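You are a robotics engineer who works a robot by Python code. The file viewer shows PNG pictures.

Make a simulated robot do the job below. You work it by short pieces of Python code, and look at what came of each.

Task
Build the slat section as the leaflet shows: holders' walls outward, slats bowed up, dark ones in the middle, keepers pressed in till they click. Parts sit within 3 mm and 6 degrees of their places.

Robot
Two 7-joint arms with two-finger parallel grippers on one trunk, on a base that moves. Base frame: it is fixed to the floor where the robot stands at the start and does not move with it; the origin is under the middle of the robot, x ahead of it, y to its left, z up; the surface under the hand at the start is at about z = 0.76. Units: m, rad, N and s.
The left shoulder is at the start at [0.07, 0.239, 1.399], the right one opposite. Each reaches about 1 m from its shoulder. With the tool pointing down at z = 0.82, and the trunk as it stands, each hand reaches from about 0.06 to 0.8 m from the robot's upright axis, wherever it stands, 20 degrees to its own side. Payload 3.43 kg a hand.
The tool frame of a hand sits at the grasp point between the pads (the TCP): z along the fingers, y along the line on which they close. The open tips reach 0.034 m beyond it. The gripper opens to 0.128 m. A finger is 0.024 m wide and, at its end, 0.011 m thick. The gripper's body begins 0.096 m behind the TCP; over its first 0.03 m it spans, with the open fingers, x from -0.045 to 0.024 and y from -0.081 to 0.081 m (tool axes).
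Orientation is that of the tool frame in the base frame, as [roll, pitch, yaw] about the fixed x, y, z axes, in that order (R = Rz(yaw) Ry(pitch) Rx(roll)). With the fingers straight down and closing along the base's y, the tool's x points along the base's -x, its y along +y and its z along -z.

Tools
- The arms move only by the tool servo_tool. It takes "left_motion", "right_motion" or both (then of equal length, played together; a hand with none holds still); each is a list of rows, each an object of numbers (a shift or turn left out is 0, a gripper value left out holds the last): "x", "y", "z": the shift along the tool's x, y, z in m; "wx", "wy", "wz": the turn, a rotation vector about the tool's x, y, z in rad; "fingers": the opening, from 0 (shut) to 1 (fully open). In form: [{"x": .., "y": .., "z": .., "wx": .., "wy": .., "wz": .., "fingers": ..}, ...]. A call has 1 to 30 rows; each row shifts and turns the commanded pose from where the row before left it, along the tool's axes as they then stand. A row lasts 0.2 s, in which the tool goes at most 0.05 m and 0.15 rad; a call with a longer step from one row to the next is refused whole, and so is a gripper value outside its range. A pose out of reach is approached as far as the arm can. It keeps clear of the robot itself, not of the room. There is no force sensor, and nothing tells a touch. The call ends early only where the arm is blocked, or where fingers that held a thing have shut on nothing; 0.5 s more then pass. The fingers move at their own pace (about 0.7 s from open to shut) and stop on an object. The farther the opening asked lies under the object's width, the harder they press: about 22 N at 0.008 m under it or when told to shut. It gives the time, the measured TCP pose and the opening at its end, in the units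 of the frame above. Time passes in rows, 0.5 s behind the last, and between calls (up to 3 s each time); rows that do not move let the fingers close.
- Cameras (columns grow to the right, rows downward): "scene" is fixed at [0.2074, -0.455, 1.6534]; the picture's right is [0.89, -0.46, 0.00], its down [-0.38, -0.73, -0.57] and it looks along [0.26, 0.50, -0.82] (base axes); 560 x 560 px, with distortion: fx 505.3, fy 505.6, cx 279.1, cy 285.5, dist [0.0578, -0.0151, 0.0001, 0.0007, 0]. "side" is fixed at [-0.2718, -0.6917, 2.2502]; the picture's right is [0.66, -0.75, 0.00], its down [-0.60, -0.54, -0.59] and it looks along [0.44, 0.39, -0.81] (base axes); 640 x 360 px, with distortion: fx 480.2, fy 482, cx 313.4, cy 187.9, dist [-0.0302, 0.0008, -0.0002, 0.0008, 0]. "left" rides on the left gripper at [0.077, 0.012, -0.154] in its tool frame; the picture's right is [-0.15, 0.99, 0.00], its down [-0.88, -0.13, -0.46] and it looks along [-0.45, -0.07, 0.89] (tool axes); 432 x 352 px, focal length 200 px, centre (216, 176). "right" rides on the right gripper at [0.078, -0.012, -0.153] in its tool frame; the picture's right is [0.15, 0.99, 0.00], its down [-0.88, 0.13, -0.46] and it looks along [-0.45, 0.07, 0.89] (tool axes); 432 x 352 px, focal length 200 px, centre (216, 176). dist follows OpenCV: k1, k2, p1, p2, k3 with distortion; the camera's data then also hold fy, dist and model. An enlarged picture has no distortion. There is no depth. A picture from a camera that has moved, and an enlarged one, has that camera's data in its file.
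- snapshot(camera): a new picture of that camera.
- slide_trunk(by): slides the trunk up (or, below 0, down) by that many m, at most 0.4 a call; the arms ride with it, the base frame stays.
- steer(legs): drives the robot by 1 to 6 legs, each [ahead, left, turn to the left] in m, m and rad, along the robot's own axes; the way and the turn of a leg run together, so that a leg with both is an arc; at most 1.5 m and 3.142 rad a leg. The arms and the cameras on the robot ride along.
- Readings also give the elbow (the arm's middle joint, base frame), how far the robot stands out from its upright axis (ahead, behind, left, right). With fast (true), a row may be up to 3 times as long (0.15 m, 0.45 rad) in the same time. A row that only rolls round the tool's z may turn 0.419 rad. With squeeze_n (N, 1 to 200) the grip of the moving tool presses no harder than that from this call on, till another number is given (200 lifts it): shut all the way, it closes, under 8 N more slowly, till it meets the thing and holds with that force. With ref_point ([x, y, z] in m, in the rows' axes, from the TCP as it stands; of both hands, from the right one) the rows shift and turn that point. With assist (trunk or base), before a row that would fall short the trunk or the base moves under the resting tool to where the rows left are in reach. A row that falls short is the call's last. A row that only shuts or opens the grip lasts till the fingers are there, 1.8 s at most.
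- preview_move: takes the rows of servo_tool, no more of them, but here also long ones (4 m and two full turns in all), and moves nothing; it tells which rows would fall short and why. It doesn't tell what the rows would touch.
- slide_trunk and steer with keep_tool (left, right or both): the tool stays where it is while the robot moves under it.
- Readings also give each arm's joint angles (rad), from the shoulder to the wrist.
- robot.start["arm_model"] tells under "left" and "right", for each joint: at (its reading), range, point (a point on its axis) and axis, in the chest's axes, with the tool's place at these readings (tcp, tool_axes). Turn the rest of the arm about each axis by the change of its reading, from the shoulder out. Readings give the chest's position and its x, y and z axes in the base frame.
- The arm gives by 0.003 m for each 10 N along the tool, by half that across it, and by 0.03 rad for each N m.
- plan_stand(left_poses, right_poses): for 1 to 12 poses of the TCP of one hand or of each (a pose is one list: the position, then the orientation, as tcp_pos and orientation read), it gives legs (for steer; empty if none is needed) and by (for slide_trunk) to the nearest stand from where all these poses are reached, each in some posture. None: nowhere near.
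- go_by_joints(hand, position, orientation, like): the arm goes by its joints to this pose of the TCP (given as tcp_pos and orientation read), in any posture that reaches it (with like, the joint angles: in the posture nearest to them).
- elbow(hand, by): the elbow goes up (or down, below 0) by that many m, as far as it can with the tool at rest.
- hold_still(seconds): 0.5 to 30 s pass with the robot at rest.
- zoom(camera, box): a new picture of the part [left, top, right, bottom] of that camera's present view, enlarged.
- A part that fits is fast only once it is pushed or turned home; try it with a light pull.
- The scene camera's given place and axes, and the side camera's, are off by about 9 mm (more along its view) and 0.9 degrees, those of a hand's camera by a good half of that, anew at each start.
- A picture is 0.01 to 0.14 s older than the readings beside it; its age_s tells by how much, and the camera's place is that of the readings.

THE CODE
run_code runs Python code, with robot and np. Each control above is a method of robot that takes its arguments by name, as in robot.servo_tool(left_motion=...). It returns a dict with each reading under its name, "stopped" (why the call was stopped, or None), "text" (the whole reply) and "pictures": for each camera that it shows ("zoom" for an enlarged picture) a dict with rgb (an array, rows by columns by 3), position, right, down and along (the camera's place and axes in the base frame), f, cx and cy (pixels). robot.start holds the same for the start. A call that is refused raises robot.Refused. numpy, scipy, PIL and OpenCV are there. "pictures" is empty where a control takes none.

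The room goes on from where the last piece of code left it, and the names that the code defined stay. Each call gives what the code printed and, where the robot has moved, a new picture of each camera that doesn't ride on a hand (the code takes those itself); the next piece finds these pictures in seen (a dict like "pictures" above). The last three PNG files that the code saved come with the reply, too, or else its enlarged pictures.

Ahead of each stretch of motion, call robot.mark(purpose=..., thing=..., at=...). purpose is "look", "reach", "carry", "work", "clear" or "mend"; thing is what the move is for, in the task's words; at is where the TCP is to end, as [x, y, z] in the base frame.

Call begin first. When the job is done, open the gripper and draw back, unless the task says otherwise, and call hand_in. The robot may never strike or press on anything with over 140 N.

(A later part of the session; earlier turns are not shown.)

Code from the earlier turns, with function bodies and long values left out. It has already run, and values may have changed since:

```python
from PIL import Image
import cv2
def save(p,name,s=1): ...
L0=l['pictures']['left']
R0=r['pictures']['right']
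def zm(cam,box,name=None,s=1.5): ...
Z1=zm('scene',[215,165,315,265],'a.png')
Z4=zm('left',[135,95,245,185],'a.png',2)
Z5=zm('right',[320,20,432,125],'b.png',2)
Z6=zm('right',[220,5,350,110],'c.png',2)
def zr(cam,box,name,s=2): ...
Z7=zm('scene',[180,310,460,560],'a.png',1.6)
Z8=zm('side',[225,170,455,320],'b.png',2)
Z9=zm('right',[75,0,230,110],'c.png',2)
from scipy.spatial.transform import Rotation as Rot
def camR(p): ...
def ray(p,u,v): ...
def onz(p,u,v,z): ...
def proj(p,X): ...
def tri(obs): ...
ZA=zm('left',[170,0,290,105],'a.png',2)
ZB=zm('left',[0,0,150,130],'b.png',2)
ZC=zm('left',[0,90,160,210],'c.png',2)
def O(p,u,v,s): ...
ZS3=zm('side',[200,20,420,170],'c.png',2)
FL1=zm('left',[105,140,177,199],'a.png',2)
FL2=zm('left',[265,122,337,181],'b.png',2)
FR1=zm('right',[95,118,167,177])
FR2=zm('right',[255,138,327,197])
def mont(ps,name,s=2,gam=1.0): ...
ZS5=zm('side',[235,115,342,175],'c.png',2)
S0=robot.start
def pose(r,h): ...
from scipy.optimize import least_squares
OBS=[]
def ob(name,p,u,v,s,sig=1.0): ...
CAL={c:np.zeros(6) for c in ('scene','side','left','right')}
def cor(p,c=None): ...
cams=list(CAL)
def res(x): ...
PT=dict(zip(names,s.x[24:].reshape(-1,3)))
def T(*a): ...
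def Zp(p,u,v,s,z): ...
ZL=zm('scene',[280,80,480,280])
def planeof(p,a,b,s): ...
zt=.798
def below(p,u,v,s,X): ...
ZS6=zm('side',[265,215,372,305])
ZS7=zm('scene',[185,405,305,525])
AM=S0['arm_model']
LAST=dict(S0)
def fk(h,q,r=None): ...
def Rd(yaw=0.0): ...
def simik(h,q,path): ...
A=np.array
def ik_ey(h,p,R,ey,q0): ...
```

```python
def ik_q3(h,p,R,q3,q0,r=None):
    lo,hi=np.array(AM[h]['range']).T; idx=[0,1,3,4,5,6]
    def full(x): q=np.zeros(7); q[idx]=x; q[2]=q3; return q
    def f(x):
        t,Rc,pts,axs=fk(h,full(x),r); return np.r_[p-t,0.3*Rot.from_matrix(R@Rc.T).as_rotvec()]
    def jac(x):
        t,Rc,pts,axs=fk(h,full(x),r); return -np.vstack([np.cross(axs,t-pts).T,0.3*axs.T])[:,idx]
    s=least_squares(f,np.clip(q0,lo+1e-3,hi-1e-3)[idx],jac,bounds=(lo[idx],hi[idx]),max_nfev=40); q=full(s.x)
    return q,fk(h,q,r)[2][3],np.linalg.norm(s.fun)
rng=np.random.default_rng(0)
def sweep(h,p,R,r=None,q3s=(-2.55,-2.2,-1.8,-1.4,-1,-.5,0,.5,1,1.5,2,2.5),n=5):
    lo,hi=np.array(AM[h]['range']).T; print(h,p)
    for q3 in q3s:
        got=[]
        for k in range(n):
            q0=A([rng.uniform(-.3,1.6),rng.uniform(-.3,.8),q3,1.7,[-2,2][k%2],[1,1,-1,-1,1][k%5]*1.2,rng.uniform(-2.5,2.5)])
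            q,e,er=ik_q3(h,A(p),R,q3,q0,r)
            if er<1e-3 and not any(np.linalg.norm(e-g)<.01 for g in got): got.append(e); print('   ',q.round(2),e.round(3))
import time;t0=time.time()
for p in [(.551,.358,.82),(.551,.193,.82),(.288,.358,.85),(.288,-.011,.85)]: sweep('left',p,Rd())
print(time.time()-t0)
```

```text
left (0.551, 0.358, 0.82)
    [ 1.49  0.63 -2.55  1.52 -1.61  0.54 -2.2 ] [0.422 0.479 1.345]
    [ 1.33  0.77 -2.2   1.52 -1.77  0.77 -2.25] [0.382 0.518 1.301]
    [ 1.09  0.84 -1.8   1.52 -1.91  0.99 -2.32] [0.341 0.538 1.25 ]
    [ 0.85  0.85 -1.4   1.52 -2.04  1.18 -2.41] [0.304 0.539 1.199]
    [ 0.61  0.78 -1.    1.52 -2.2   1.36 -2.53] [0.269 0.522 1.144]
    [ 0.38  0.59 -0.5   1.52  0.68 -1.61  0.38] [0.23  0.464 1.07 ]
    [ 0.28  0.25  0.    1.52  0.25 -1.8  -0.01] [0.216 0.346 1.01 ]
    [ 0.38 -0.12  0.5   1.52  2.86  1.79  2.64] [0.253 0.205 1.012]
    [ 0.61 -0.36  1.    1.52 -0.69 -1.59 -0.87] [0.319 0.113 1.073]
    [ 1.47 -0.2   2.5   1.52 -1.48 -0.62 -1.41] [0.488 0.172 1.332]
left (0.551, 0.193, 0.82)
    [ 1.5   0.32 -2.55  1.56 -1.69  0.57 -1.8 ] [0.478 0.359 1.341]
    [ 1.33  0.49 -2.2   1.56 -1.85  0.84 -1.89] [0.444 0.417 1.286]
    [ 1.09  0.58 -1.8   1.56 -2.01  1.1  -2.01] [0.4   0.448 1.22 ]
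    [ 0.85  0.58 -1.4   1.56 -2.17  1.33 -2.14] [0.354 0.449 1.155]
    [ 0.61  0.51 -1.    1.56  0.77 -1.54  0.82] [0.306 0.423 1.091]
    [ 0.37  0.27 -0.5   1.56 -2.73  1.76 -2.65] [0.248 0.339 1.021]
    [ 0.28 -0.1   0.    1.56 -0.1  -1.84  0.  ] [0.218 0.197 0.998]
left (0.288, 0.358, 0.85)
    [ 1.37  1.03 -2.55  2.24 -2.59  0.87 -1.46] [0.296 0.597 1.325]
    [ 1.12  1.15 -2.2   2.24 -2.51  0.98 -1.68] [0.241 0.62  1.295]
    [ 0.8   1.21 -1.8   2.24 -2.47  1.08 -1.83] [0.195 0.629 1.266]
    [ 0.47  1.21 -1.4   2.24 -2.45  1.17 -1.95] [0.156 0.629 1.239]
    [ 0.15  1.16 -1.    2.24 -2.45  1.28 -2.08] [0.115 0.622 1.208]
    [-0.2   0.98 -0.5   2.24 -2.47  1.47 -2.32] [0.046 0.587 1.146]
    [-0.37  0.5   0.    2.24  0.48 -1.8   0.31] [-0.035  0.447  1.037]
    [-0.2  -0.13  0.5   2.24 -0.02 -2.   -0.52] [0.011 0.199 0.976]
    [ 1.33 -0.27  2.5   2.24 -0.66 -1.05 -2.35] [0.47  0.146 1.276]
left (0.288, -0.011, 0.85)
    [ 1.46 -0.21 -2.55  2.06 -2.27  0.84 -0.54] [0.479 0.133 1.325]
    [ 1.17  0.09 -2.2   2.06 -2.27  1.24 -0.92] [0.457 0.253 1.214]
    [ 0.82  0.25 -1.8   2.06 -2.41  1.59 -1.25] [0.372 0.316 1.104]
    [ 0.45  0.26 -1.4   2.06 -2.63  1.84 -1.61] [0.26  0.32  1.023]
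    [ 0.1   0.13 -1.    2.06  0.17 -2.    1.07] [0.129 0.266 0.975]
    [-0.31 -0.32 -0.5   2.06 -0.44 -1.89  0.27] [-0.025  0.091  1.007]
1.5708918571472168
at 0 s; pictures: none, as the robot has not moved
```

```python
def low(d):
    r=dict(S0); r['chest position']=list(A(S0['chest position'])-[0,0,d]); return r
for d in (0,.1,.2):
    print('== trunk down',d)
    for p in [(.551,.303,.82),(.551,.2485,.82),(.551,.193,.82),(.404,.358,.85),(.288,.358,.85),(.288,.358,.92)]: sweep('right',p,Rd(),low(d),q3s=(-2.2,-1.8,-1.4,-1))
    for p in [(.551,.2485,.82),(.551,.2485,.88),(.288,.358,.85)]: sweep('left',p,Rd(),low(d),q3s=(2.4,2.56))
def eul(R): return list(Rot.from_matrix(R).as_euler('xyz'))
print(robot.plan_stand(right_poses=[list(p)+eul(Rd()) for p in [(.551,.303,.82),(.404,.358,.85),(.288,.358,.85),(.288,-.011,.85),(.41,-.26,.83)]])['text'])
```

```text
== trunk down 0
right (0.551, 0.303, 0.82)
right (0.551, 0.2485, 0.82)
right (0.551, 0.193, 0.82)
    [ 1.2  -0.36 -2.2   0.79 -1.48  0.98 -1.91] [ 0.427 -0.062  1.24 ]
    [ 1.05 -0.3  -1.8   0.79 -1.9   1.18 -1.93] [ 0.413 -0.084  1.193]
    [ 0.88 -0.29 -1.4   0.79 -2.3   1.36 -2.04] [ 0.382 -0.085  1.148]
    [ 0.72 -0.35 -1.    0.79  0.43 -1.48  0.94] [ 0.343 -0.067  1.116]
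right (0.404, 0.358, 0.85)
right (0.288, 0.358, 0.85)
right (0.288, 0.358, 0.92)
left (0.551, 0.2485, 0.82)
    [ 1.5  -0.4   2.56  1.57 -1.45 -0.56 -1.27] [0.469 0.091 1.344]
left (0.551, 0.2485, 0.88)
left (0.288, 0.358, 0.85)
    [ 1.27 -0.35  2.4   2.24  2.46  1.13  0.9 ] [0.454 0.115 1.253]
    [ 1.37 -0.21  2.56  2.24  2.5   1.    0.72] [0.478 0.167 1.29 ]
== trunk down 0.1
right (0.551, 0.303, 0.82)
right (0.551, 0.2485, 0.82)
    [ 1.21 -0.38 -1.8   0.83 -1.76  1.28 -1.86] [ 0.428 -0.05   1.157]
    [ 1.02 -0.38 -1.4   0.83 -2.2   1.49 -1.95] [ 0.402 -0.052  1.102]
right (0.551, 0.193, 0.82)
    [ 1.45 -0.31 -2.2   1.08 -1.38  1.   -1.77] [ 0.464 -0.081  1.233]
    [ 1.24 -0.22 -1.8   1.08 -1.8   1.29 -1.77] [ 0.456 -0.115  1.157]
    [ 1.   -0.21 -1.4   1.08 -2.19  1.55 -1.89] [ 0.42  -0.118  1.083]
    [ 0.78 -0.29 -1.    1.08 -2.63  1.74 -2.11] [ 0.365 -0.088  1.027]
right (0.404, 0.358, 0.85)
right (0.288, 0.358, 0.85)
right (0.288, 0.358, 0.92)
left (0.551, 0.2485, 0.82)
left (0.551, 0.2485, 0.88)
left (0.288, 0.358, 0.85)
    [ 1.5  -0.3   2.4   2.46 -0.81 -1.14 -2.37] [0.483 0.134 1.248]
    [ 1.62 -0.15  2.56  2.46 -0.74 -0.97 -2.56] [0.497 0.193 1.295]
== trunk down 0.2
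right (0.551, 0.303, 0.82)
right (0.551, 0.2485, 0.82)
    [ 1.42 -0.34 -1.8   1.03 -1.6   1.34 -1.76] [ 0.458 -0.067  1.133]
    [ 1.18 -0.33 -1.4   1.03 -2.04  1.62 -1.83] [ 0.436 -0.07   1.054]
right (0.551, 0.193, 0.82)
    [ 1.69 -0.3  -2.2   1.24 -1.2   1.   -1.75] [ 0.47  -0.086  1.229]
    [ 1.44 -0.19 -1.8   1.24  1.51 -1.34  1.45] [ 0.48  -0.128  1.136]
    [ 1.17 -0.18 -1.4   1.24 -2.03  1.66 -1.78] [ 0.454 -0.131  1.041]
    [ 0.91 -0.28 -1.    1.24 -2.49  1.92 -2.  ] [ 0.399 -0.095  0.964]
right (0.404, 0.358, 0.85)
right (0.288, 0.358, 0.85)
right (0.288, 0.358, 0.92)
left (0.551, 0.2485, 0.82)
left (0.551, 0.2485, 0.88)
left (0.288, 0.358, 0.85)
legs: [[0.0, 0.075, 0.0], [0.0, 0.0, 0.524]]
by: 0.0
at 0 s; pictures: scene, side
```

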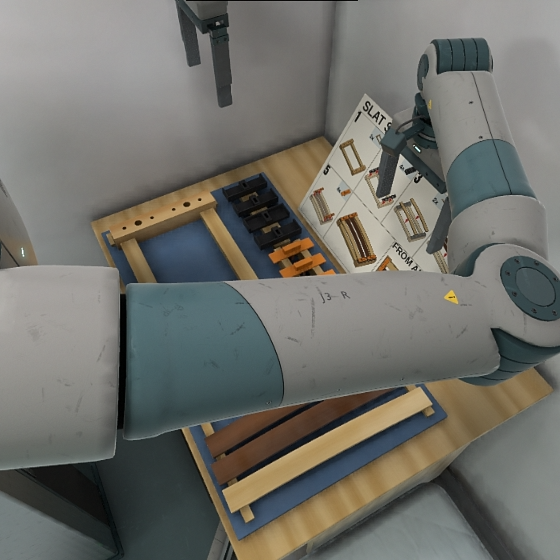

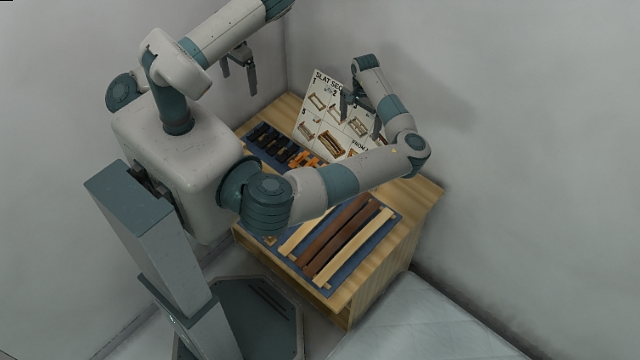

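```python
HANDPTS=np.array([[x,y,z] for x in(-.045,.024) for y in(-.085,.085) for z in(-.096,-.16)]+[[x,y,.034] for x in(-.012,.012) for y in(-.076,.076)]+[[.105,y,z] for y in(-.015,.04) for z in(-.14,-.19)])
def jpath(h,qa,qb,n=11,r=None,pr=True):
    ta=fk(h,qa,r)[0];tb=fk(h,qb,r)[0];out=[]
    for s in np.linspace(0,1,n):
        q=A(qa)*(1-s)+A(qb)*s;t,R,pts,_=fk(h,q,r);H=t+HANDPTS@R.T
        u=np.clip((t-ta)@(tb-ta)/((tb-ta)@(tb-ta)),0,1);dev=np.linalg.norm(t-ta-u*(tb-ta))
        out.append((dev,H[:,1].max(),H[:,2].min(),H[:,0].max()))
        if pr: print(round(s,2),'tcp',t.round(3),'dev',round(dev,3),'z',R[:,2].round(2),'elbow',pts[3].round(3),'wrist',pts[5].round(3),'hand ymax',H[:,1].max().round(3))
    o=A(out);return o[:,0].max(),o[:,1].max(),o[:,2].min(),o[:,3].max()
qa=S0['left_joint angles']
for p in [(.551,.193,.88),(.551,.2485,.88),(.5,.2,.95)]:
  for q3 in (0.3,0,-.3,-.6,-1):
    for q0 in ([.3,0,0,1.6,0,-1.8,0],[.4,.3,0,1.6,-2.7,1.8,-2.6]):
        q,e,er=ik_q3('left',A(p),Rd(),q3,A(q0))
        if er<1e-3: print(p,q.round(2),e.round(3),np.round(jpath('left',qa,q,41,pr=False),3))
q,e,er=ik_q3('left',A([.551,.193,.88]),Rd(),-.2,A([.3,0,0,1.6,0,-1.8,0])); jpath('left',qa,q)
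```

```text
(0.551, 0.193, 0.88) [ 0.35 -0.36  0.3   1.69 -0.46 -1.91 -0.34] [0.238 0.097 1.031] [0.416 0.721 0.846 0.847]
(0.551, 0.193, 0.88) [ 0.31 -0.11  0.    1.69 -0.12 -2.   -0.01] [0.232 0.192 1.004] [0.491 0.754 0.846 0.852]
(0.551, 0.193, 0.88) [ 0.35  0.15 -0.3   1.69  0.26 -1.98  0.34] [0.245 0.293 1.011] [0.573 0.782 0.846 0.849]
(0.551, 0.193, 0.88) [ 0.46  0.36 -0.6   1.69  0.56 -1.86  0.63] [0.274 0.374 1.046] [0.65  0.799 0.846 0.845]
(0.551, 0.193, 0.88) [ 0.46  0.36 -0.6   1.69 -2.58  1.86 -2.51] [0.274 0.374 1.046] [0.561 0.655 0.846 0.72 ]
(0.551, 0.193, 0.88) [ 0.67  0.55 -1.    1.69  0.84 -1.64  0.89] [0.32  0.44  1.113] [0.741 0.807 0.846 0.822]
(0.551, 0.193, 0.88) [ 0.67  0.55 -1.    1.69 -2.3   1.64 -2.25] [0.32  0.44  1.113] [0.631 0.667 0.846 0.709]
(0.551, 0.2485, 0.88) [ 0.35 -0.24  0.3   1.7  -0.34 -1.96 -0.35] [0.243 0.149 1.017] [0.437 0.74  0.846 0.839]
(0.551, 0.2485, 0.88) [ 0.35  0.28 -0.3   1.7   0.38 -1.95  0.35] [0.242 0.347 1.021] [0.592 0.797 0.846 0.84 ]
(0.551, 0.2485, 0.88) [ 0.35  0.28 -0.3   1.7  -2.76  1.95 -2.79] [0.242 0.347 1.021] [0.52  0.648 0.846 0.738]
(0.551, 0.2485, 0.88) [ 0.46  0.48 -0.6   1.7   0.66 -1.8   0.61] [0.266 0.422 1.063] [0.665 0.812 0.846 0.839]
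(0.551, 0.2485, 0.88) [ 0.46  0.48 -0.6   1.7  -2.49  1.8  -2.53] [0.266 0.422 1.063] [0.57  0.668 0.846 0.72 ]
(0.551, 0.2485, 0.88) [ 0.67  0.66 -1.    1.7   0.9  -1.58  0.83] [0.305 0.48  1.132] [0.75  0.817 0.846 0.825]
(0.551, 0.2485, 0.88) [ 0.67  0.66 -1.    1.7  -2.24  1.58 -2.31] [0.305 0.48  1.132] [0.639 0.675 0.846 0.712]
(0.5, 0.2, 0.95) [ 0.7   0.65 -1.    1.97  0.94 -1.77  1.06] [0.313 0.478 1.137] [0.753 0.8   0.916 0.739]
(0.5, 0.2, 0.95) [ 0.7   0.65 -1.    1.97 -2.2   1.77 -2.08] [0.313 0.478 1.137] [0.616 0.65  0.916 0.632]
0.0 tcp [0.486 0.348 1.129] dev 0.0 z [ 0.  0. -1.] elbow [0.431 0.09  1.578] wrist [0.486 0.348 1.365] hand ymax 0.433
0.1 tcp [0.447 0.523 1.156] dev 0.182 z [-0.13  0.47 -0.87] elbow [0.462 0.114 1.521] wrist [0.478 0.413 1.363] hand ymax 0.607
0.2 tcp [0.416 0.659 1.25 ] dev 0.341 z [-0.22  0.83 -0.51] elbow [0.482 0.137 1.459] wrist [0.469 0.464 1.372] hand ymax 0.73
0.3 tcp [0.426 0.728 1.385] dev 0.461 z [-0.17  0.98 -0.02] elbow [0.491 0.158 1.394] wrist [0.467 0.495 1.389] hand ymax 0.774
0.4 tcp [0.492 0.718 1.51 ] dev 0.531 z [0.07 0.9  0.43] elbow [0.489 0.177 1.328] wrist [0.476 0.505 1.409] hand ymax 0.767
0.5 tcp [0.603 0.638 1.574] dev 0.543 z [0.44 0.61 0.65] elbow [0.474 0.194 1.263] wrist [0.499 0.493 1.42 ] hand ymax 0.689
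0.6 tcp [0.722 0.514 1.542] dev 0.503 z [0.8  0.23 0.55] elbow [0.449 0.21  1.199] wrist [0.532 0.459 1.412] hand ymax 0.546
0.7 tcp [0.798 0.381 1.413] dev 0.423 z [ 0.98 -0.11  0.14] elbow [0.412 0.224 1.14 ] wrist [0.566 0.406 1.379] hand ymax 0.46
0.8 tcp [0.796 0.273 1.223] dev 0.331 z [ 0.87 -0.29 -0.39] elbow [0.364 0.236 1.086] wrist [0.59  0.34  1.315] hand ymax 0.404
0.9 tcp [0.706 0.21  1.028] dev 0.192 z [ 0.5  -0.24 -0.83] elbow [0.306 0.249 1.041] wrist [0.589 0.267 1.225] hand ymax 0.341
1.0 tcp [0.551 0.193 0.88 ] dev 0.0 z [ 0.  0. -1.] elbow [0.239 0.261 1.005] wrist [0.551 0.193 1.116] hand ymax 0.278
at 0 s; pictures: none, as the robot has not moved
```

```python
from scipy.interpolate import PchipInterpolator, CubicHermiteSpline
CMD={'left':np.r_[S0['left_tcp_pos'],0,.128],'right':np.r_[S0['right_tcp_pos'],0,.128]}  # x y z yaw width
LOG=[]
def plan(h,wps,ease=True):
    # wps: (rows since the last waypoint, [x,y,z], yaw, width); None keeps the value
    ks=[0];V=[CMD[h].copy()]
    for n,p,yaw,w in wps:
        v=V[-1].copy()
        if p is not None: v[:3]=p
        if yaw is not None: v[3]=yaw
        if w is not None: v[4]=w
        ks.append(ks[-1]+n);V.append(v)
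    V=A(V);d=PchipInterpolator(ks,V).derivative()(ks)
    if ease: d[0]=.5*(V[1]-V[0])/ks[1]; d[-1]=.3*(V[-1]-V[-2])/(ks[-1]-ks[-2])
    P=CubicHermiteSpline(ks,V,d)(np.arange(ks[-1]+1));rows=[]
    chg=np.ptp(V[:,4])>1e-6
    for a,b in zip(P[:-1],P[1:]):
        s=Rd(a[3]).T@(b[:3]-a[:3]); r={'x':float(s[0]),'y':float(s[1]),'z':float(s[2]),'wz':float(-(b[3]-a[3]))}
        if chg: r['fingers']=float(np.clip(b[4]/.128,0,1))
        rows.append(r)
    return rows,P
def report(h,r):
    t,R=pose(r,h); e=Rot.from_matrix(R@Rd(CMD[h][3]).T).as_rotvec()
    LOG.append((h,CMD[h].copy(),t,e))
    print(h,'stopped:',r['stopped'],'| t',r['clock'],'tcp',t,'minus cmd mm',((t-CMD[h][:3])*1e3).round(1),'rot err',e.round(4),'grip',r[h+'_grip_width'])
    print('   q',r[h+'_joint angles'],'elbow',r[h+'_elbow'],'chest',r['chest position'],'base',r['robot x, y, heading'],'out',r['stands out'])
def go(h,wps,dry=False,ease=True,**kw):
    global LAST
    rows,P=plan(h,wps,ease)
    ms=max(np.linalg.norm([r['x'],r['y'],r['z']]) for r in rows);mw=max(abs(r['wz']) for r in rows)
    assert ms<=.05 and mw<=.15 and len(rows)<=30,(ms,mw,len(rows))
    pv=robot.preview_move(**{h+'_motion':rows})['text']
    if dry or 'every row is in reach' not in pv:
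        print('NOT MOVED',pv,ms,mw); return P
    r=robot.servo_tool(**{h+'_motion':rows},**kw); LAST=r; CMD[h]=P[-1].copy(); report(h,r)
    if r['stopped']: print(r['text'])
    return r
_zm=zm
def zm(cam,box,name=None,s=1.5):
    p=_zm(cam,[int(round(b)) for b in box],name,s); p['cam']=cam
    if cam in CMD: p['cmd']=CMD[cam].copy(); p['tcp']=pose(LAST,cam); p['w']=LAST[cam+'_grip_width']
    return p
def snap(cam):
    p=robot.snapshot(camera=cam)['pictures'][cam]; p['cam']=cam
    if cam in CMD: p['cmd']=CMD[cam].copy(); p['tcp']=pose(LAST,cam); p['w']=LAST[cam+'_grip_width']
    return p
print('camera housing',T((ZL,422,257,1.5),(ZS3,806,383,2)),T((ZL,487,320,1.5),(ZS3,835,408,2)))
robot.mark(purpose='reach',thing='holder',at=[.551,.358,.82])
r=go('left',[(9,[.551,.358,.87],0,.048)])
P1=snap('left'); print(P1['position'], P1['tcp'][1].T@(P1['position']-P1['tcp'][0])); mont([P1],'a.png',2,.7)
```

```text
camera housing (array([ 0.5699, -0.0567,  1.2231]), [0.0011, 0.0011]) (array([ 0.5903, -0.0675,  1.1956]), [0.0013, 0.0013])
left stopped: None | t 3.0 tcp [0.5489 0.356  0.8719] minus cmd mm [-2.1 -2.   1.9] rot err [ 0.0016 -0.002  -0.0036] grip 0.0481
   q [1.585, -0.244, 2.48, 1.672, 1.688, 0.667, 1.66] elbow [0.4928, 0.156, 1.3755] chest [0.0067, -0.0004, 1.3956] base [-0.0048, 0.0034, 0.003] out [0.714, 0.299, 0.422, 0.419]
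[0.4729 0.3683 1.0249] [ 0.0757  0.0123 -0.1531]
at 3 s; pictures: scene, side, a.png
```

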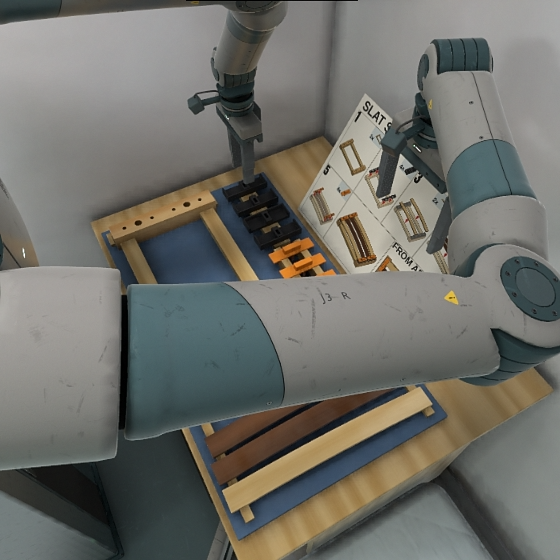

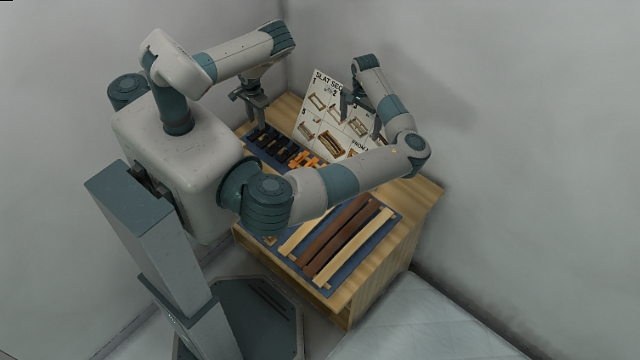

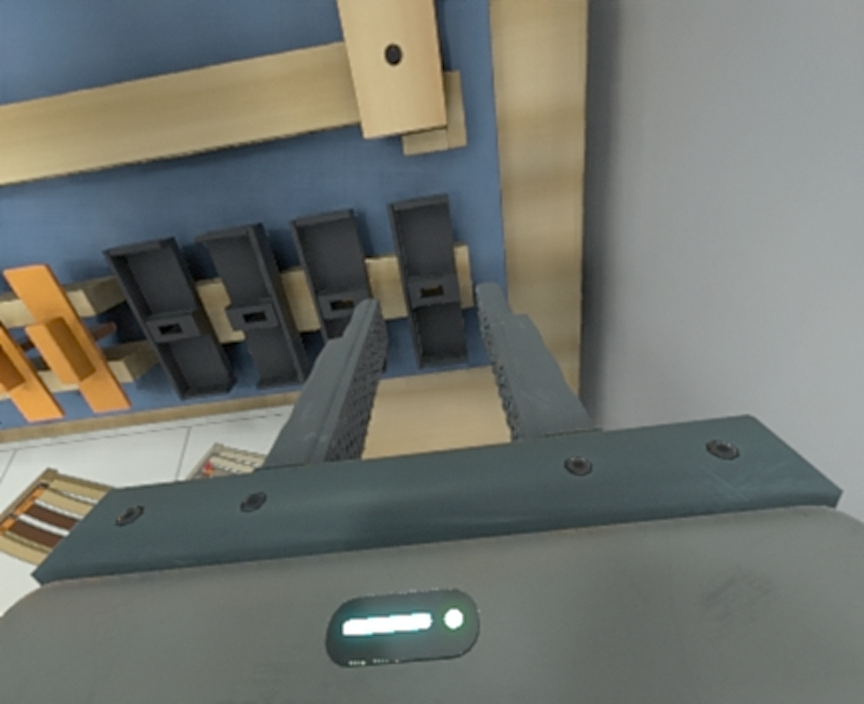

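```python
from scipy.ndimage import map_coordinates, gaussian_filter1d, gaussian_filter
def ortho(M):
    U,_,Vt=np.linalg.svd(M); return U@Vt
NOM={'left':(A([.077,.012,-.1538]),ortho(A([[-.146,.9893,0],[-.881,-.130,-.455],[-.450,-.0665,.8905]]).T)),
     'right':(A([.077,-.012,-.1535]),ortho(A([[.146,.9893,0],[-.881,.130,-.455],[-.450,.0665,.8905]]).T))}
STOPS=[]; CUR={}
def newstop(h,p=None,r=None):
    r=r or LAST; p=p or robot.snapshot(camera=h)['pictures'][h]
    t,R=pose(r,h); Rc=camR(p)@NOM[h][1].T; Rm=ortho(R+Rc); tc=p['position']-Rm@NOM[h][0]
    STOPS.append(dict(h=h,t0=(t+tc)/2,R0=Rm,d=np.zeros(6),w=r[h+'_grip_width'],cmd=CMD[h].copy(),tr=t,tc=tc)); CUR[h]=len(STOPS)-1; return CUR[h]
def spose(i,d=None):
    s=STOPS[i]; d=s['d'] if d is None else d
    return s['t0']+d[3:],Rot.from_rotvec(d[:3]).as_matrix()@s['R0']
def campose(p,c=None,d=None):
    cam=p['cam']; c=CAL[cam] if c is None else c
    if cam in NOM:
        t,R=spose(p['stop'],d); o=t+R@NOM[cam][0]; Rc=R@NOM[cam][1]
    else: o=A(p['position']); Rc=camR(p)
    return o+Rc@c[3:6],Rc@Rot.from_rotvec(c[:3]).as_matrix()
def cor(p,c=None):
    o,R=campose(p,c); q=dict(p); q.update(position=o,right=R[:,0],down=R[:,1],along=R[:,2]); return q
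i=newstop('left',L0,S0); STOPS[i]['cmd']=np.r_[S0['left_tcp_pos'],0,.128]
for p in (L0,Z4,ZA,ZB,ZC,FL1,FL2): p['stop']=i
i=newstop('right',R0,S0)
for p in (R0,Z5,Z6,Z9,FR1,FR2): p['stop']=i
P1['stop']=newstop('left',P1)
def zm(cam,box):
    p=robot.zoom(camera=cam,box=[int(round(b)) for b in box])['pictures']['zoom']; p['cam']=cam
    if cam in NOM: p['stop']=CUR[cam]
    return p
def snap(cam):
    p=robot.snapshot(camera=cam)['pictures'][cam]; p['cam']=cam
    if cam in NOM: p['stop']=CUR[cam]
    return p
FULL={c:snap(c) for c in ('scene','side','left','right')}
def zat(cam,X,k=6):
    p=dict(FULL[cam]); 
    if cam in NOM: p['stop']=CUR[cam]
    H,W=p['rgb'].shape[:2]; u,v=proj(cor(p),X); w,hh=W/k,H/k
    l=np.clip(u-w/2,0,W-w); t=np.clip(v-hh/2,0,H-hh); return zm(cam,[l,t,l+w,t+hh])
# fingertip observations become tool-fixed points: name = (stop, sx, sy)
import re
O2=[]
for n,p,u,v,s in OBS:
    m=re.fullmatch(r'(left|right)(-?1)(-?1)',n) if isinstance(n,str) else None
    O2.append((((0 if m[1]=='left' else 1),int(m[2]),int(m[3])) if m else n,p,u,v,s))
OBS=O2
def rect(p,c,half,res=1e-4,gam=.6):
    xs=np.arange(-half[0],half[0]+res/2,res);ys=np.arange(-half[1],half[1]+res/2,res)
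    G=np.stack(np.broadcast_arrays(c[0]+xs[:,None],c[1]+ys[None,:],c[2]),-1); uv=proj(cor(p),G)-.5
    im=(p['rgb']/255.)**gam
    return np.stack([map_coordinates(im[...,k],[uv[...,1],uv[...,0]],order=1,mode='nearest') for k in range(3)],-1),xs,ys
def findhole(p,c,r):
    im,xs,ys=rect(p,c,(r+.007,r+.007)); g=im[...,0]; n=len(xs)//2
    m=(g<(np.percentile(g,5)+np.percentile(g,75))/2).astype(np.uint8); nl,lab=cv2.connectedComponents(m)
    k=np.bincount(lab[n-25:n+25,n-25:n+25].ravel(),minlength=nl)[1:].argmax()+1
    cs=max(cv2.findContours((lab==k).astype(np.uint8),cv2.RETR_EXTERNAL,cv2.CHAIN_APPROX_NONE)[0],key=len)
    (cy,cx),(a,b),_=cv2.fitEllipse(cs); return A([c[0]+xs[0]+cx*1e-4,c[1]+ys[0]+cy*1e-4,c[2]]),(round(a*.1,2),round(b*.1,2)),im
def findslot(p,c):
    im,xs,ys=rect(p,c,(.0112,.0112)); g=gaussian_filter(im.mean(-1),1.0); n=len(xs)//2
    gx,gy=np.gradient(g); bx=cv2.blur(gx,(120,1)); by=cv2.blur(gy,(1,50)); best=None
    sl=lambda M,a,b:M[n-30+a:n+31+a,n-30+b:n+31+b]
    for wx in range(64,74):
        for wy in range(143,155):
            S=-sl(bx,-(wx//2),0)+sl(bx,wx-wx//2,0)-sl(by,0,-(wy//2))+sl(by,0,wy-wy//2); k=np.unravel_index(S.argmax(),S.shape)
            if best is None or S[k]>best[0]: best=(S[k],k[0]-30+(wx%2)/2,k[1]-30+(wy%2)/2,wx,wy)
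    return A([c[0]+best[1]*1e-4,c[1]+best[2]*1e-4,c[2]]),(best[3]/10,best[4]/10,round(best[0],3)),im
for k,x in enumerate([.256,.288,.320,.372,.404,.436]):
    PT.setdefault(f'L{k}',A([x,.3583,.8073])); PT[f'R{k}']=A([x,-.011,.8073])
TILES=[]
def meas(cam,n,p=None,add=True):
    p=p or zat(cam,PT[n],6 if cam not in NOM else 5)
    X,q,im=findhole(p,PT[n],.008 if n[1] in '14' else .0042) if n[0] in 'LR' else findslot(p,PT[n])
    u,v=proj(cor(p),X); print(cam,n,((X-PT[n])*1e3).round(2)[:2],q)
    t=np.ascontiguousarray((im*255).astype(np.uint8)); c=(X-PT[n])[:2]*1e4+len(im)//2; cv2.drawMarker(t,(int(c[1]),int(c[0])),(255,0,0),0,30); TILES.append(cv2.resize(t,(120,120),interpolation=cv2.INTER_AREA))
    if add: OBS.append((n,p,u,v,0.7))
    return X
def tiles(name='t.png'):
    T_=TILES+[np.zeros((120,120,3),np.uint8)]*(-len(TILES)%8); Image.fromarray(np.vstack([np.hstack(T_[i:i+8]) for i in range(0,len(T_),8)])).save(name); TILES.clear()
OBS=[o for o in OBS if not(isinstance(o[0],str) and (o[0][0]=='L' or (o[0][0]=='H' and o[1]['cam']!='right')))]
for k in range(6): meas('scene',f'L{k}'); meas('left',f'R{k}',ZB)
for k in range(2,6): meas('left',f'L{k}',ZA)
for k in range(1,5): meas('scene',f'H{k}',Z1); meas('left',f'H{k}',Z4); meas('side',f'H{k}',ZS5); meas('left',f'H{k}')
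meas('left','L5'); tiles()
t,R=spose(CUR['left'])
Fa=zat('left',t+R@[0,-.024,.034]);Fb=zat('left',t+R@[0,.024,.034]);Fc=zat('scene',t+R@[0,0,.034])
mont([Fa,Fb],'a.png',1.5,.7);mont([Fc],'b.png',1.5,.7)
```

```text
scene L0 [-0.21 -0.18] (8.4, 8.49)
left R0 [0.39 1.76] (7.81, 8.08)
scene L1 [-0.18 -0.14] (15.91, 15.99)
left R1 [0.3  1.76] (15.18, 15.6)
scene L2 [-0.37 -0.06] (8.47, 8.52)
left R2 [0.25 1.72] (7.75, 7.94)
scene L3 [-0.15 -0.32] (8.45, 8.51)
left R3 [0.07 1.73] (7.65, 7.94)
scene L4 [-0.12 -0.27] (15.93, 16.03)
left R4 [-0.    1.74] (15.06, 15.42)
scene L5 [-0.01  0.06] (8.43, 8.54)
left R5 [-0.08  1.66] (7.57, 7.85)
left L2 [0.53 1.42] (8.04, 8.18)
left L3 [0.63 1.3 ] (7.92, 8.01)
left L4 [0.61 1.3 ] (14.97, 15.15)
left L5 [0.48 1.29] (7.57, 7.61)
scene H1 [0.15 0.1 ] (6.7, 14.6, np.float64(0.124))
left H1 [0.15 1.15] (6.5, 14.3, np.float64(0.057))
side H1 [-0.3 -0.2] (6.4, 14.4, np.float64(0.088))
left H1 [0.5 0.4] (6.6, 14.6, np.float64(0.086))
scene H2 [0.3  0.15] (6.6, 14.5, np.float64(0.136))
left H2 [0.2  1.25] (6.4, 14.5, np.float64(0.049))
side H2 [ 0.  -0.1] (6.4, 14.4, np.float64(0.091))
left H2 [0.6 0.6] (6.6, 14.6, np.float64(0.11))
scene H3 [0.2 0.1] (6.6, 14.6, np.float64(0.143))
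left H3 [0.1 1.2] (6.4, 14.4, np.float64(0.061))
side H3 [ 0.05 -0.1 ] (6.5, 14.4, np.float64(0.092))
left H3 [0.4  0.55] (6.6, 14.5, np.float64(0.15))
scene H4 [ 0.  -0.2] (6.6, 14.6, np.float64(0.145))
left H4 [-0.1   1.55] (6.4, 14.3, np.float64(0.068))
side H4 [-0.2 -0.3] (6.4, 14.4, np.float64(0.097))
left H4 [0.05 1.  ] (6.5, 14.4, np.float64(0.161))
left L5 [0.99 0.76] (8.32, 8.42)
at 3 s; pictures: t.png, a.png, b.png
```

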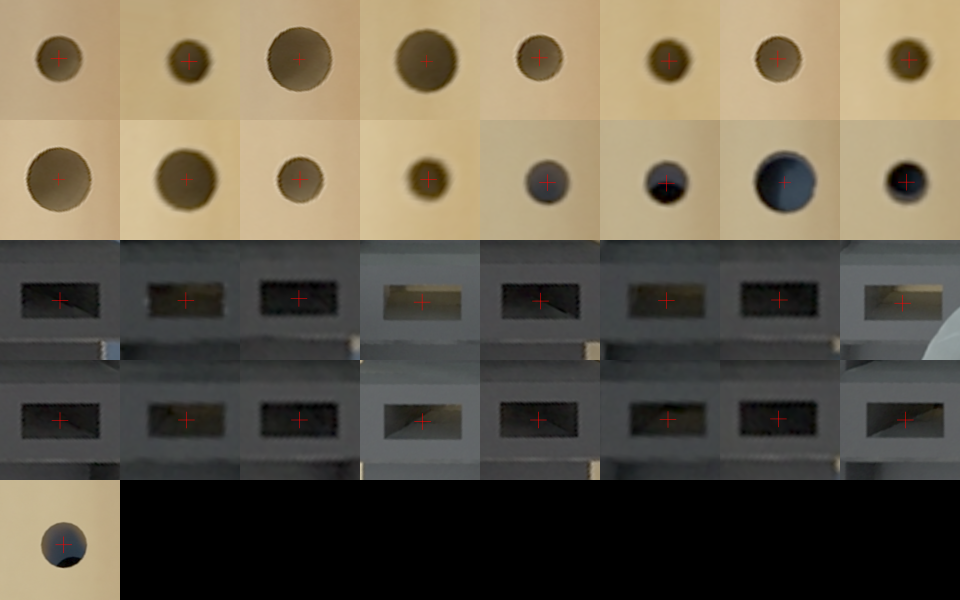

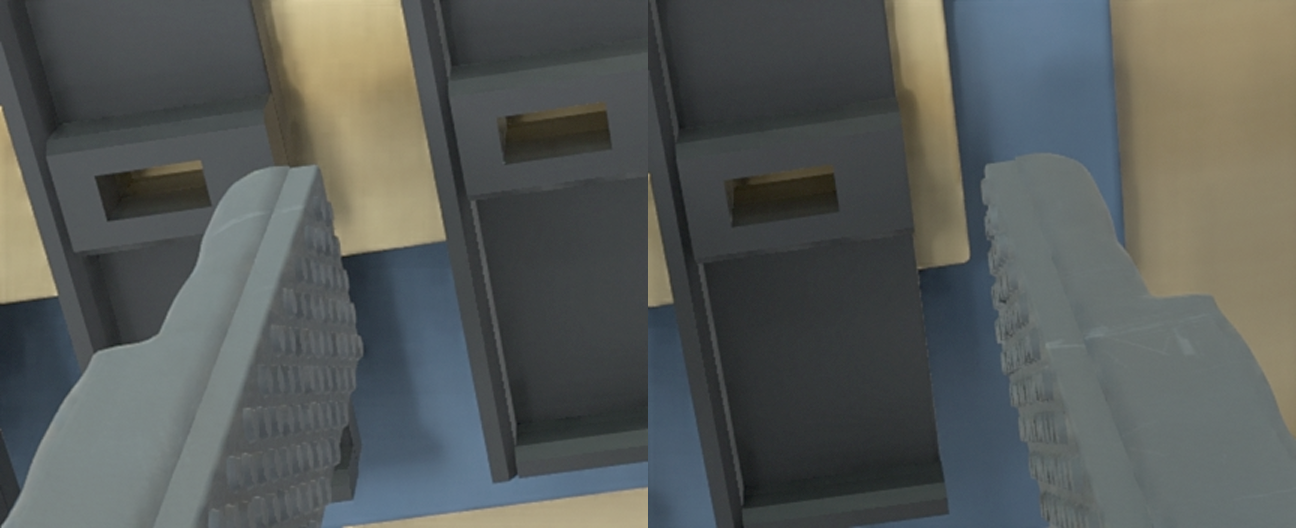

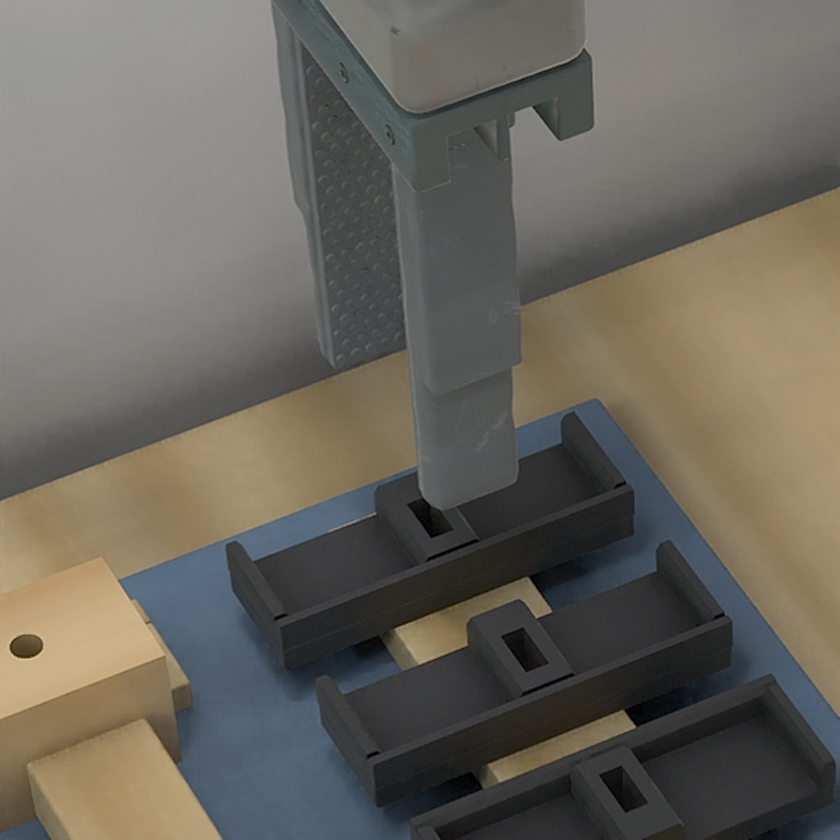

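```python
i=CUR['left']
ob((i,1,-1),Fa,318,166,1.5,1.5); ob((i,1,1),Fb,985-648,165,1.5,1.5); ob((i,1,1),Fc,337,371,1.5,2)
PAD=A([.0117,0.]); ZG={}
def ba(pr=True):
    global PAD
    names=sorted({o[0] for o in OBS if isinstance(o[0],str)}); ni={n:k for k,n in enumerate(names)}; ns=len(STOPS)
    ci=A([cams.index(o[1]['cam']) for o in OBS]); si=A([o[1].get('stop',ns) for o in OBS])
    o0=A([NOM[o[1]['cam']][0] if o[1]['cam'] in NOM else o[1]['position'] for o in OBS]); Rn=A([NOM[o[1]['cam']][1] if o[1]['cam'] in NOM else camR(o[1]) for o in OBS])
    F=A([o[1]['f'] for o in OBS]); UV=A([[o[2]-o[1]['cx'],o[3]-o[1]['cy']] for o in OBS]); SG=A([o[4] for o in OBS])
    isf=A([not isinstance(o[0],str) for o in OBS]); pi=A([ni[o[0]] for o in OBS if isinstance(o[0],str)]); fi=A([o[0] for o in OBS if not isinstance(o[0],str)])
    T0=A([s['t0'] for s in STOPS]+[np.zeros(3)]); R0_=A([s['R0'] for s in STOPS]+[np.eye(3)]); W=A([s['w'] for s in STOPS]); P0=A([PT[n] for n in names])
    groups=[[ni[n] for n in names if re.fullmatch(g,n)] for g in (r'[LR]\d',r'H\d',r'm..',r'K\d.',r'P...')]
    def f(x):
        C=x[:24].reshape(4,6); pad=x[24:26]; D=np.vstack([x[26:26+6*ns].reshape(-1,6),np.zeros(6)]); P=x[26+6*ns:].reshape(-1,3)
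        Ts=T0+D[:,3:]; Rs=Rot.from_rotvec(D[:,:3].copy()).as_matrix()@R0_; Rc=Rot.from_rotvec(C[:,:3].copy()).as_matrix()
        X=np.zeros((len(OBS),3)); X[~isf]=P[pi]
        loc=np.c_[fi[:,1]*pad[0],fi[:,2]*(W[fi[:,0]]/2+pad[1]),np.full(len(fi),.034)]; X[isf]=Ts[fi[:,0]]+np.einsum('nij,nj->ni',Rs[fi[:,0]],loc)
        q=np.einsum('nji,nj->ni',Rs[si],X-Ts[si])-o0; q=np.einsum('nji,nj->ni',Rn,q)-C[ci,3:]; q=np.einsum('nji,nj->ni',Rc[ci],q)
        r=((q[:,:2]/q[:,2:]*F[:,None]-UV)/SG[:,None]).ravel()
        k=A([1,1,.55,.55])[:,None]
        return np.r_[r,(C[:,:3]/(.01*k)).ravel(),(C[:,3:]/(.007*k)).ravel(),(pad-[.0117,0])/.0004,(D[:-1,:3]/.0015).ravel(),(D[:-1,3:]/.0008).ravel(),((P-P0)/.02).ravel(),
                     np.concatenate([(P[g,2]-P[g,2].mean())/.00015 for g in groups if g])]
    x0=np.r_[np.concatenate([CAL[c] for c in cams]),PAD,np.concatenate([s['d'] for s in STOPS]),P0.ravel()]
    s=least_squares(f,x0,x_scale=.001,loss='soft_l1',f_scale=2,max_nfev=25)
    for k,c in enumerate(cams): CAL[c]=s.x[6*k:6*k+6]
    PAD=s.x[24:26]
    for k in range(ns): STOPS[k]['d']=s.x[26+6*k:32+6*k]
    for n,X in zip(names,s.x[26+6*ns:].reshape(-1,3)): PT[n]=X
    sd=np.sqrt(np.diag(np.linalg.inv(s.jac.T@s.jac)))
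    print('rms',np.sqrt(np.mean(s.fun[:2*len(OBS)]**2)).round(2),[(OBS[k][0],OBS[k][1]['cam'],OBS[k][1].get('stop'),s.fun[2*k:2*k+2].round(1)) for k in range(len(OBS)) if np.abs(s.fun[2*k:2*k+2]).max()>2.5])
    if pr:
        for k,c in enumerate(cams): print(c,CAL[c],'sd',sd[6*k:6*k+6])
        print('pad',PAD)
def stopinfo(ks):
    for k in ks:
        s=STOPS[k];t,R=spose(k); print(k,s['h'],t,'-cmd',((t-s['cmd'][:3])*1e3).round(1),'rot-cmd',Rot.from_matrix(R@Rd(s['cmd'][3]).T).as_rotvec().round(4),'tcp read',((s['tr']-t)*1e3).round(1),'cam read',((s['tc']-t)*1e3).round(1),'drot',s['d'][:3].round(4))
ba(); stopinfo(range(len(STOPS)))
for n in PT:
    if n[0] in 'LRH': print(n,PT[n])
```

```text
rms 0.26 []
scene [-0.0047  0.0039  0.0173  0.0004 -0.0045 -0.0025] sd [0.0023 0.0025 0.0019 0.0026 0.0024 0.0021]
side [-0.0121 -0.0068  0.0028 -0.0009  0.0004 -0.0037] sd [0.0027 0.0026 0.0022 0.0048 0.0049 0.004 ]
left [-0.0016  0.0016  0.0013 -0.0005  0.0033 -0.0022] sd [0.0026 0.0022 0.0017 0.0005 0.0006 0.0007]
right [-0.0055  0.0104  0.0001  0.0047  0.0063  0.0018] sd [0.0035 0.0025 0.0017 0.0006 0.0008 0.0008]
pad [0.0117 0.0006]
0 left [0.4932 0.3461 1.1259] -cmd [ 0.3 -1.7  0.1] rot-cmd [-0.0006  0.0001 -0.0013] tcp read [-0.3  1.7 -0.1] cam read [-0.5 -0.9  0.6] drot [ 0.0002 -0.0002 -0.0003]
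1 right [ 0.6611 -0.0581  1.0553] -cmd [ 0.1 -0.5 -0.4] rot-cmd [ 0.001   0.0004 -0.0002] tcp read [-0.1  0.5  0.4] cam read [ 0.3 -0.9 -0.5] drot [ 0.0004 -0.0001  0.0002]
2 left [0.5493 0.3563 0.8716] -cmd [-1.7 -1.7  1.6] rot-cmd [ 0.0009 -0.0014 -0.0026] tcp read [-0.4 -0.3  0.3] cam read [ 0.8 -0.1 -0.4] drot [-0.0001  0.0001  0.0005]
H1 [0.5503 0.3565 0.8003]
H2 [0.5502 0.3017 0.8003]
H3 [0.5502 0.2468 0.8003]
H4 [0.5502 0.1919 0.8003]
L2 [0.3199 0.3568 0.8092]
L3 [0.3717 0.3567 0.8092]
L4 [0.4037 0.3567 0.8092]
L5 [0.4356 0.3567 0.8092]
L0 [0.256  0.3568 0.8092]
R0 [ 0.2555 -0.0126  0.8092]
L1 [0.288  0.3568 0.8092]
R1 [ 0.2875 -0.0126  0.8092]
R2 [ 0.3194 -0.0126  0.8092]
R3 [ 0.3713 -0.0125  0.8092]
R4 [ 0.4033 -0.0125  0.8092]
R5 [ 0.4352 -0.0125  0.8092]
at 3 s; pictures: none, as the robot has not moved
```

```python
def tocmd(h,X):  # command that brings the measured TCP to X
    return A(X)+CMD[h][:3]-spose(CUR[h])[0]
def run(h,rows,P,**kw):
    global LAST
    ms=max(np.linalg.norm([r.get('x',0),r.get('y',0),r.get('z',0)]) for r in rows);mw=max(abs(r.get('wz',0)) for r in rows)
    assert ms<=.05 and mw<=.15 and len(rows)<=30,(ms,mw,len(rows))
    pv=robot.preview_move(**{h+'_motion':rows})['text']
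    assert 'every row is in reach' in pv,pv
    r=robot.servo_tool(**{h+'_motion':rows},**kw); LAST=r; CMD[h]=P[-1].copy(); report(h,r); newstop(h)
    if r['stopped']: print(r['text']); raise RuntimeError('stopped')
    return r
def go(h,wps,shut=False,dry=False,**kw):
    rows,P=plan(h,wps)
    if shut: rows.append({'fingers':0.0}); P[-1,4]=0
    if dry:
        print(robot.preview_move(**{h+'_motion':rows})['text'],len(rows),np.linalg.norm(np.diff(P[:,:3],axis=0),axis=1).max(),np.abs(np.diff(P[:,3])).max(),'hand ymax',max((v[:3]+HANDPTS@Rd(v[3]).T)[:,1].max() for v in P)); return P
    return run(h,rows,P,**kw)
g=tocmd('left',PT['H1']+[0,0,.021])
robot.mark(purpose='reach',thing='holder',at=list(g))
go('left',[(4,g,0.002,None)],shut=True)
t,R=spose(CUR['left'])
G1=zat('left',t+R@[0.015,0,.025],2.2); Gs=zat('scene',t+R@[0,0,.03])
mont([G1],'a.png',2,.7); mont([Gs],'b.png',1.3,.7)
for n in ('H2','H3','H4'): meas('left',n,add=False)
meas('left','H1',add=False); tiles()
```

```text
left stopped: None | t 4.7 tcp [0.5507 0.3575 0.8207] minus cmd mm [-1.3 -0.7  1. ] rot err [ 0.0016  0.     -0.0036] grip 0.0338
   q [1.452, -0.251, 2.429, 1.555, 1.74, 0.686, 1.702] elbow [0.4834, 0.1544, 1.3227] chest [0.0071, 0.0011, 1.3975] base [-0.0048, 0.0034, 0.003] out [0.714, 0.299, 0.422, 0.419]
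left H2 [0.6  0.85] (6.6, 14.5, np.float64(0.169))
left H3 [0.6  1.05] (6.6, 14.5, np.float64(0.191))
left H4 [0.55 1.25] (6.5, 14.5, np.float64(0.196))
left H1 [0.6 0.3] (6.6, 14.6, np.float64(0.11))
at 5 s; pictures: scene, side, a.png, b.png, t.png
```

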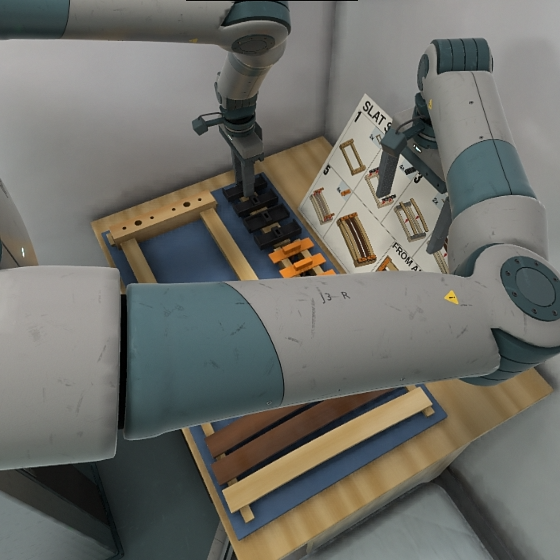

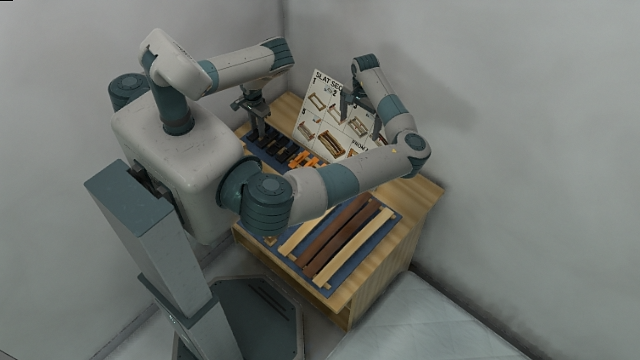

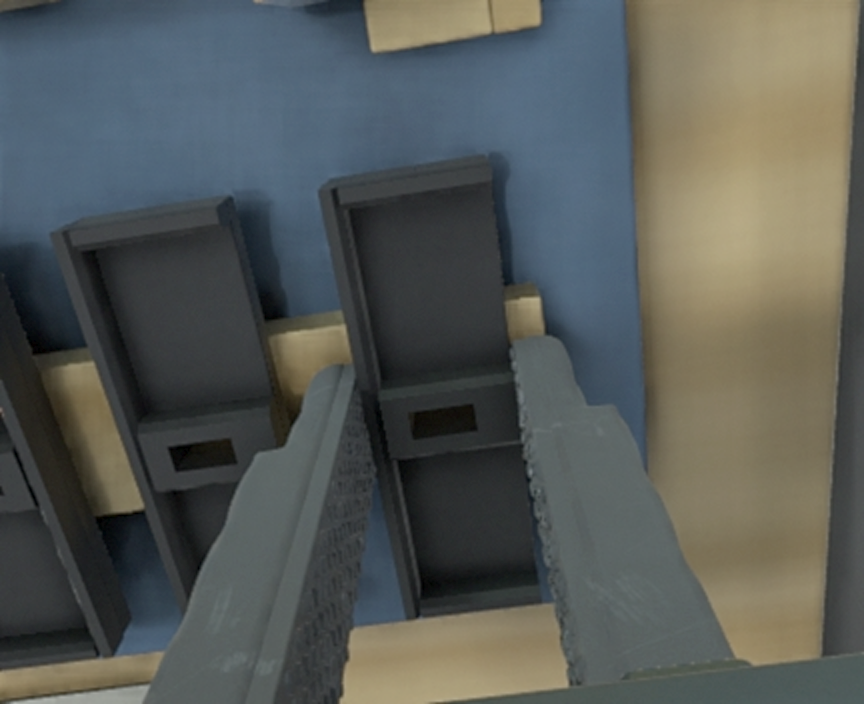

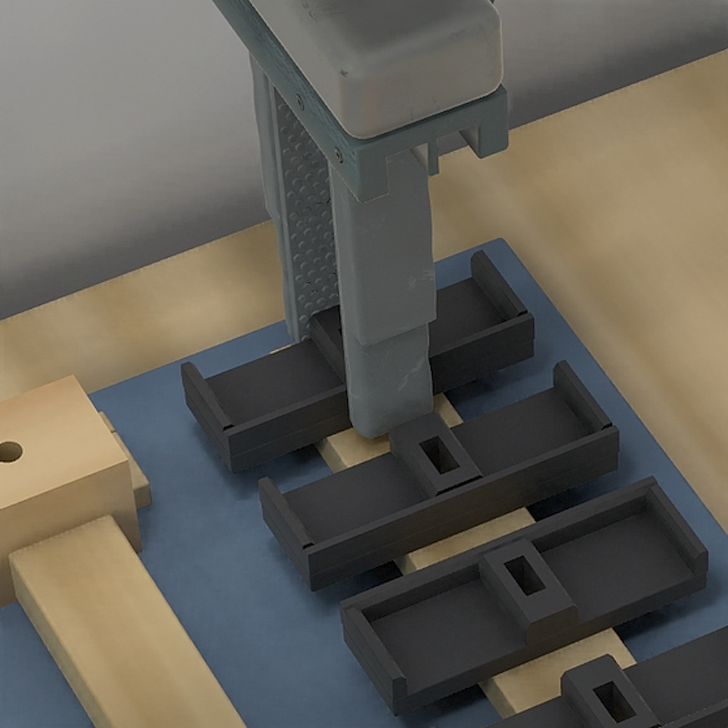

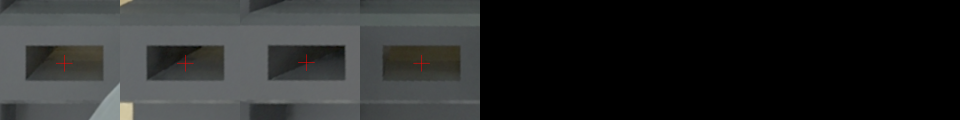

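```python
for n in ('H2','H3','H4'): meas('left',n)
ba(False); stopinfo([CUR['left']]); X=meas('left','H1',add=False); TILES.clear()
t,R=spose(CUR['left']); INH=R.T@(X-t); print('slot in hand',INH)
pi=np.pi; c=CMD['left']
W1=[(3,[c[0],c[1],.862],0,None),(4,[.525,.33,.895],-.36,None),(9,[.42,.31,.897],-1.6,None),(9,[.315,.335,.89],-2.82,None),(4,[.2893,.358,.872],-pi,None)]
P=go('left',W1,dry=True)
_=simik('left',LAST['left_joint angles'],[(v[:3],Rd(v[3])) for v in P[1::4]])
```

```text
left H2 [0.6  0.85] (6.6, 14.5, np.float64(0.167))
left H3 [0.6  1.05] (6.6, 14.5, np.float64(0.198))
left H4 [0.55 1.25] (6.5, 14.5, np.float64(0.195))
rms 0.26 []
3 left [0.5504 0.3564 0.8214] -cmd [-1.6 -1.8  1.6] rot-cmd [ 0.0014  0.0001 -0.0038] tcp read [ 0.3  1.1 -0.7] cam read [ 0.7 -0.2  0.1] drot [-0.0003  0.     -0.0001]
left H1 [ 0.05 -0.4 ] (6.7, 14.6, np.float64(0.099))
slot in hand [-0.0002 -0.      0.0212]
every row is in reach 29 0.016446885038972514 0.1480800823107753 hand ymax 0.4432783978950205
[0.552 0.358 0.831] q [ 1.46 -0.25  2.42  1.55  1.71  0.7   1.74] elbow [0.486 0.154 1.329] err 0.0
[0.543 0.346 0.884] q [ 1.57 -0.31  2.41  1.7   1.72  0.74  1.56] elbow [0.485 0.129 1.372] err 0.0001
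[0.506 0.323 0.896] q [ 1.59 -0.4   2.41  1.85  1.85  0.77  0.97] elbow [0.474 0.095 1.38 ] err 0.0
[0.457 0.313 0.897] q [ 1.61 -0.4   2.5   2.    2.02  0.75  0.19] elbow [0.474 0.093 1.389] err 0.0
[0.408 0.31  0.897] q [ 1.6  -0.4   2.53  2.13  2.18  0.79 -0.58] elbow [0.473 0.092 1.383] err 0.0
[0.357 0.32  0.895] q [ 1.53 -0.4   2.5   2.24  2.32  0.91 -1.31] elbow [0.471 0.092 1.354] err 0.0
[0.315 0.335 0.89 ] q [ 1.41 -0.4   2.43  2.31  2.39  1.07 -1.88] elbow [0.464 0.093 1.31 ] err 0.0
[0.289 0.358 0.872] q [ 1.26 -0.39  2.33  2.3   2.42  1.2  -2.19] elbow [0.45  0.098 1.254] err 0.0
at 5 s; pictures: scene, side, 070_zoom.png, 071_zoom.png, 072_zoom.png
```

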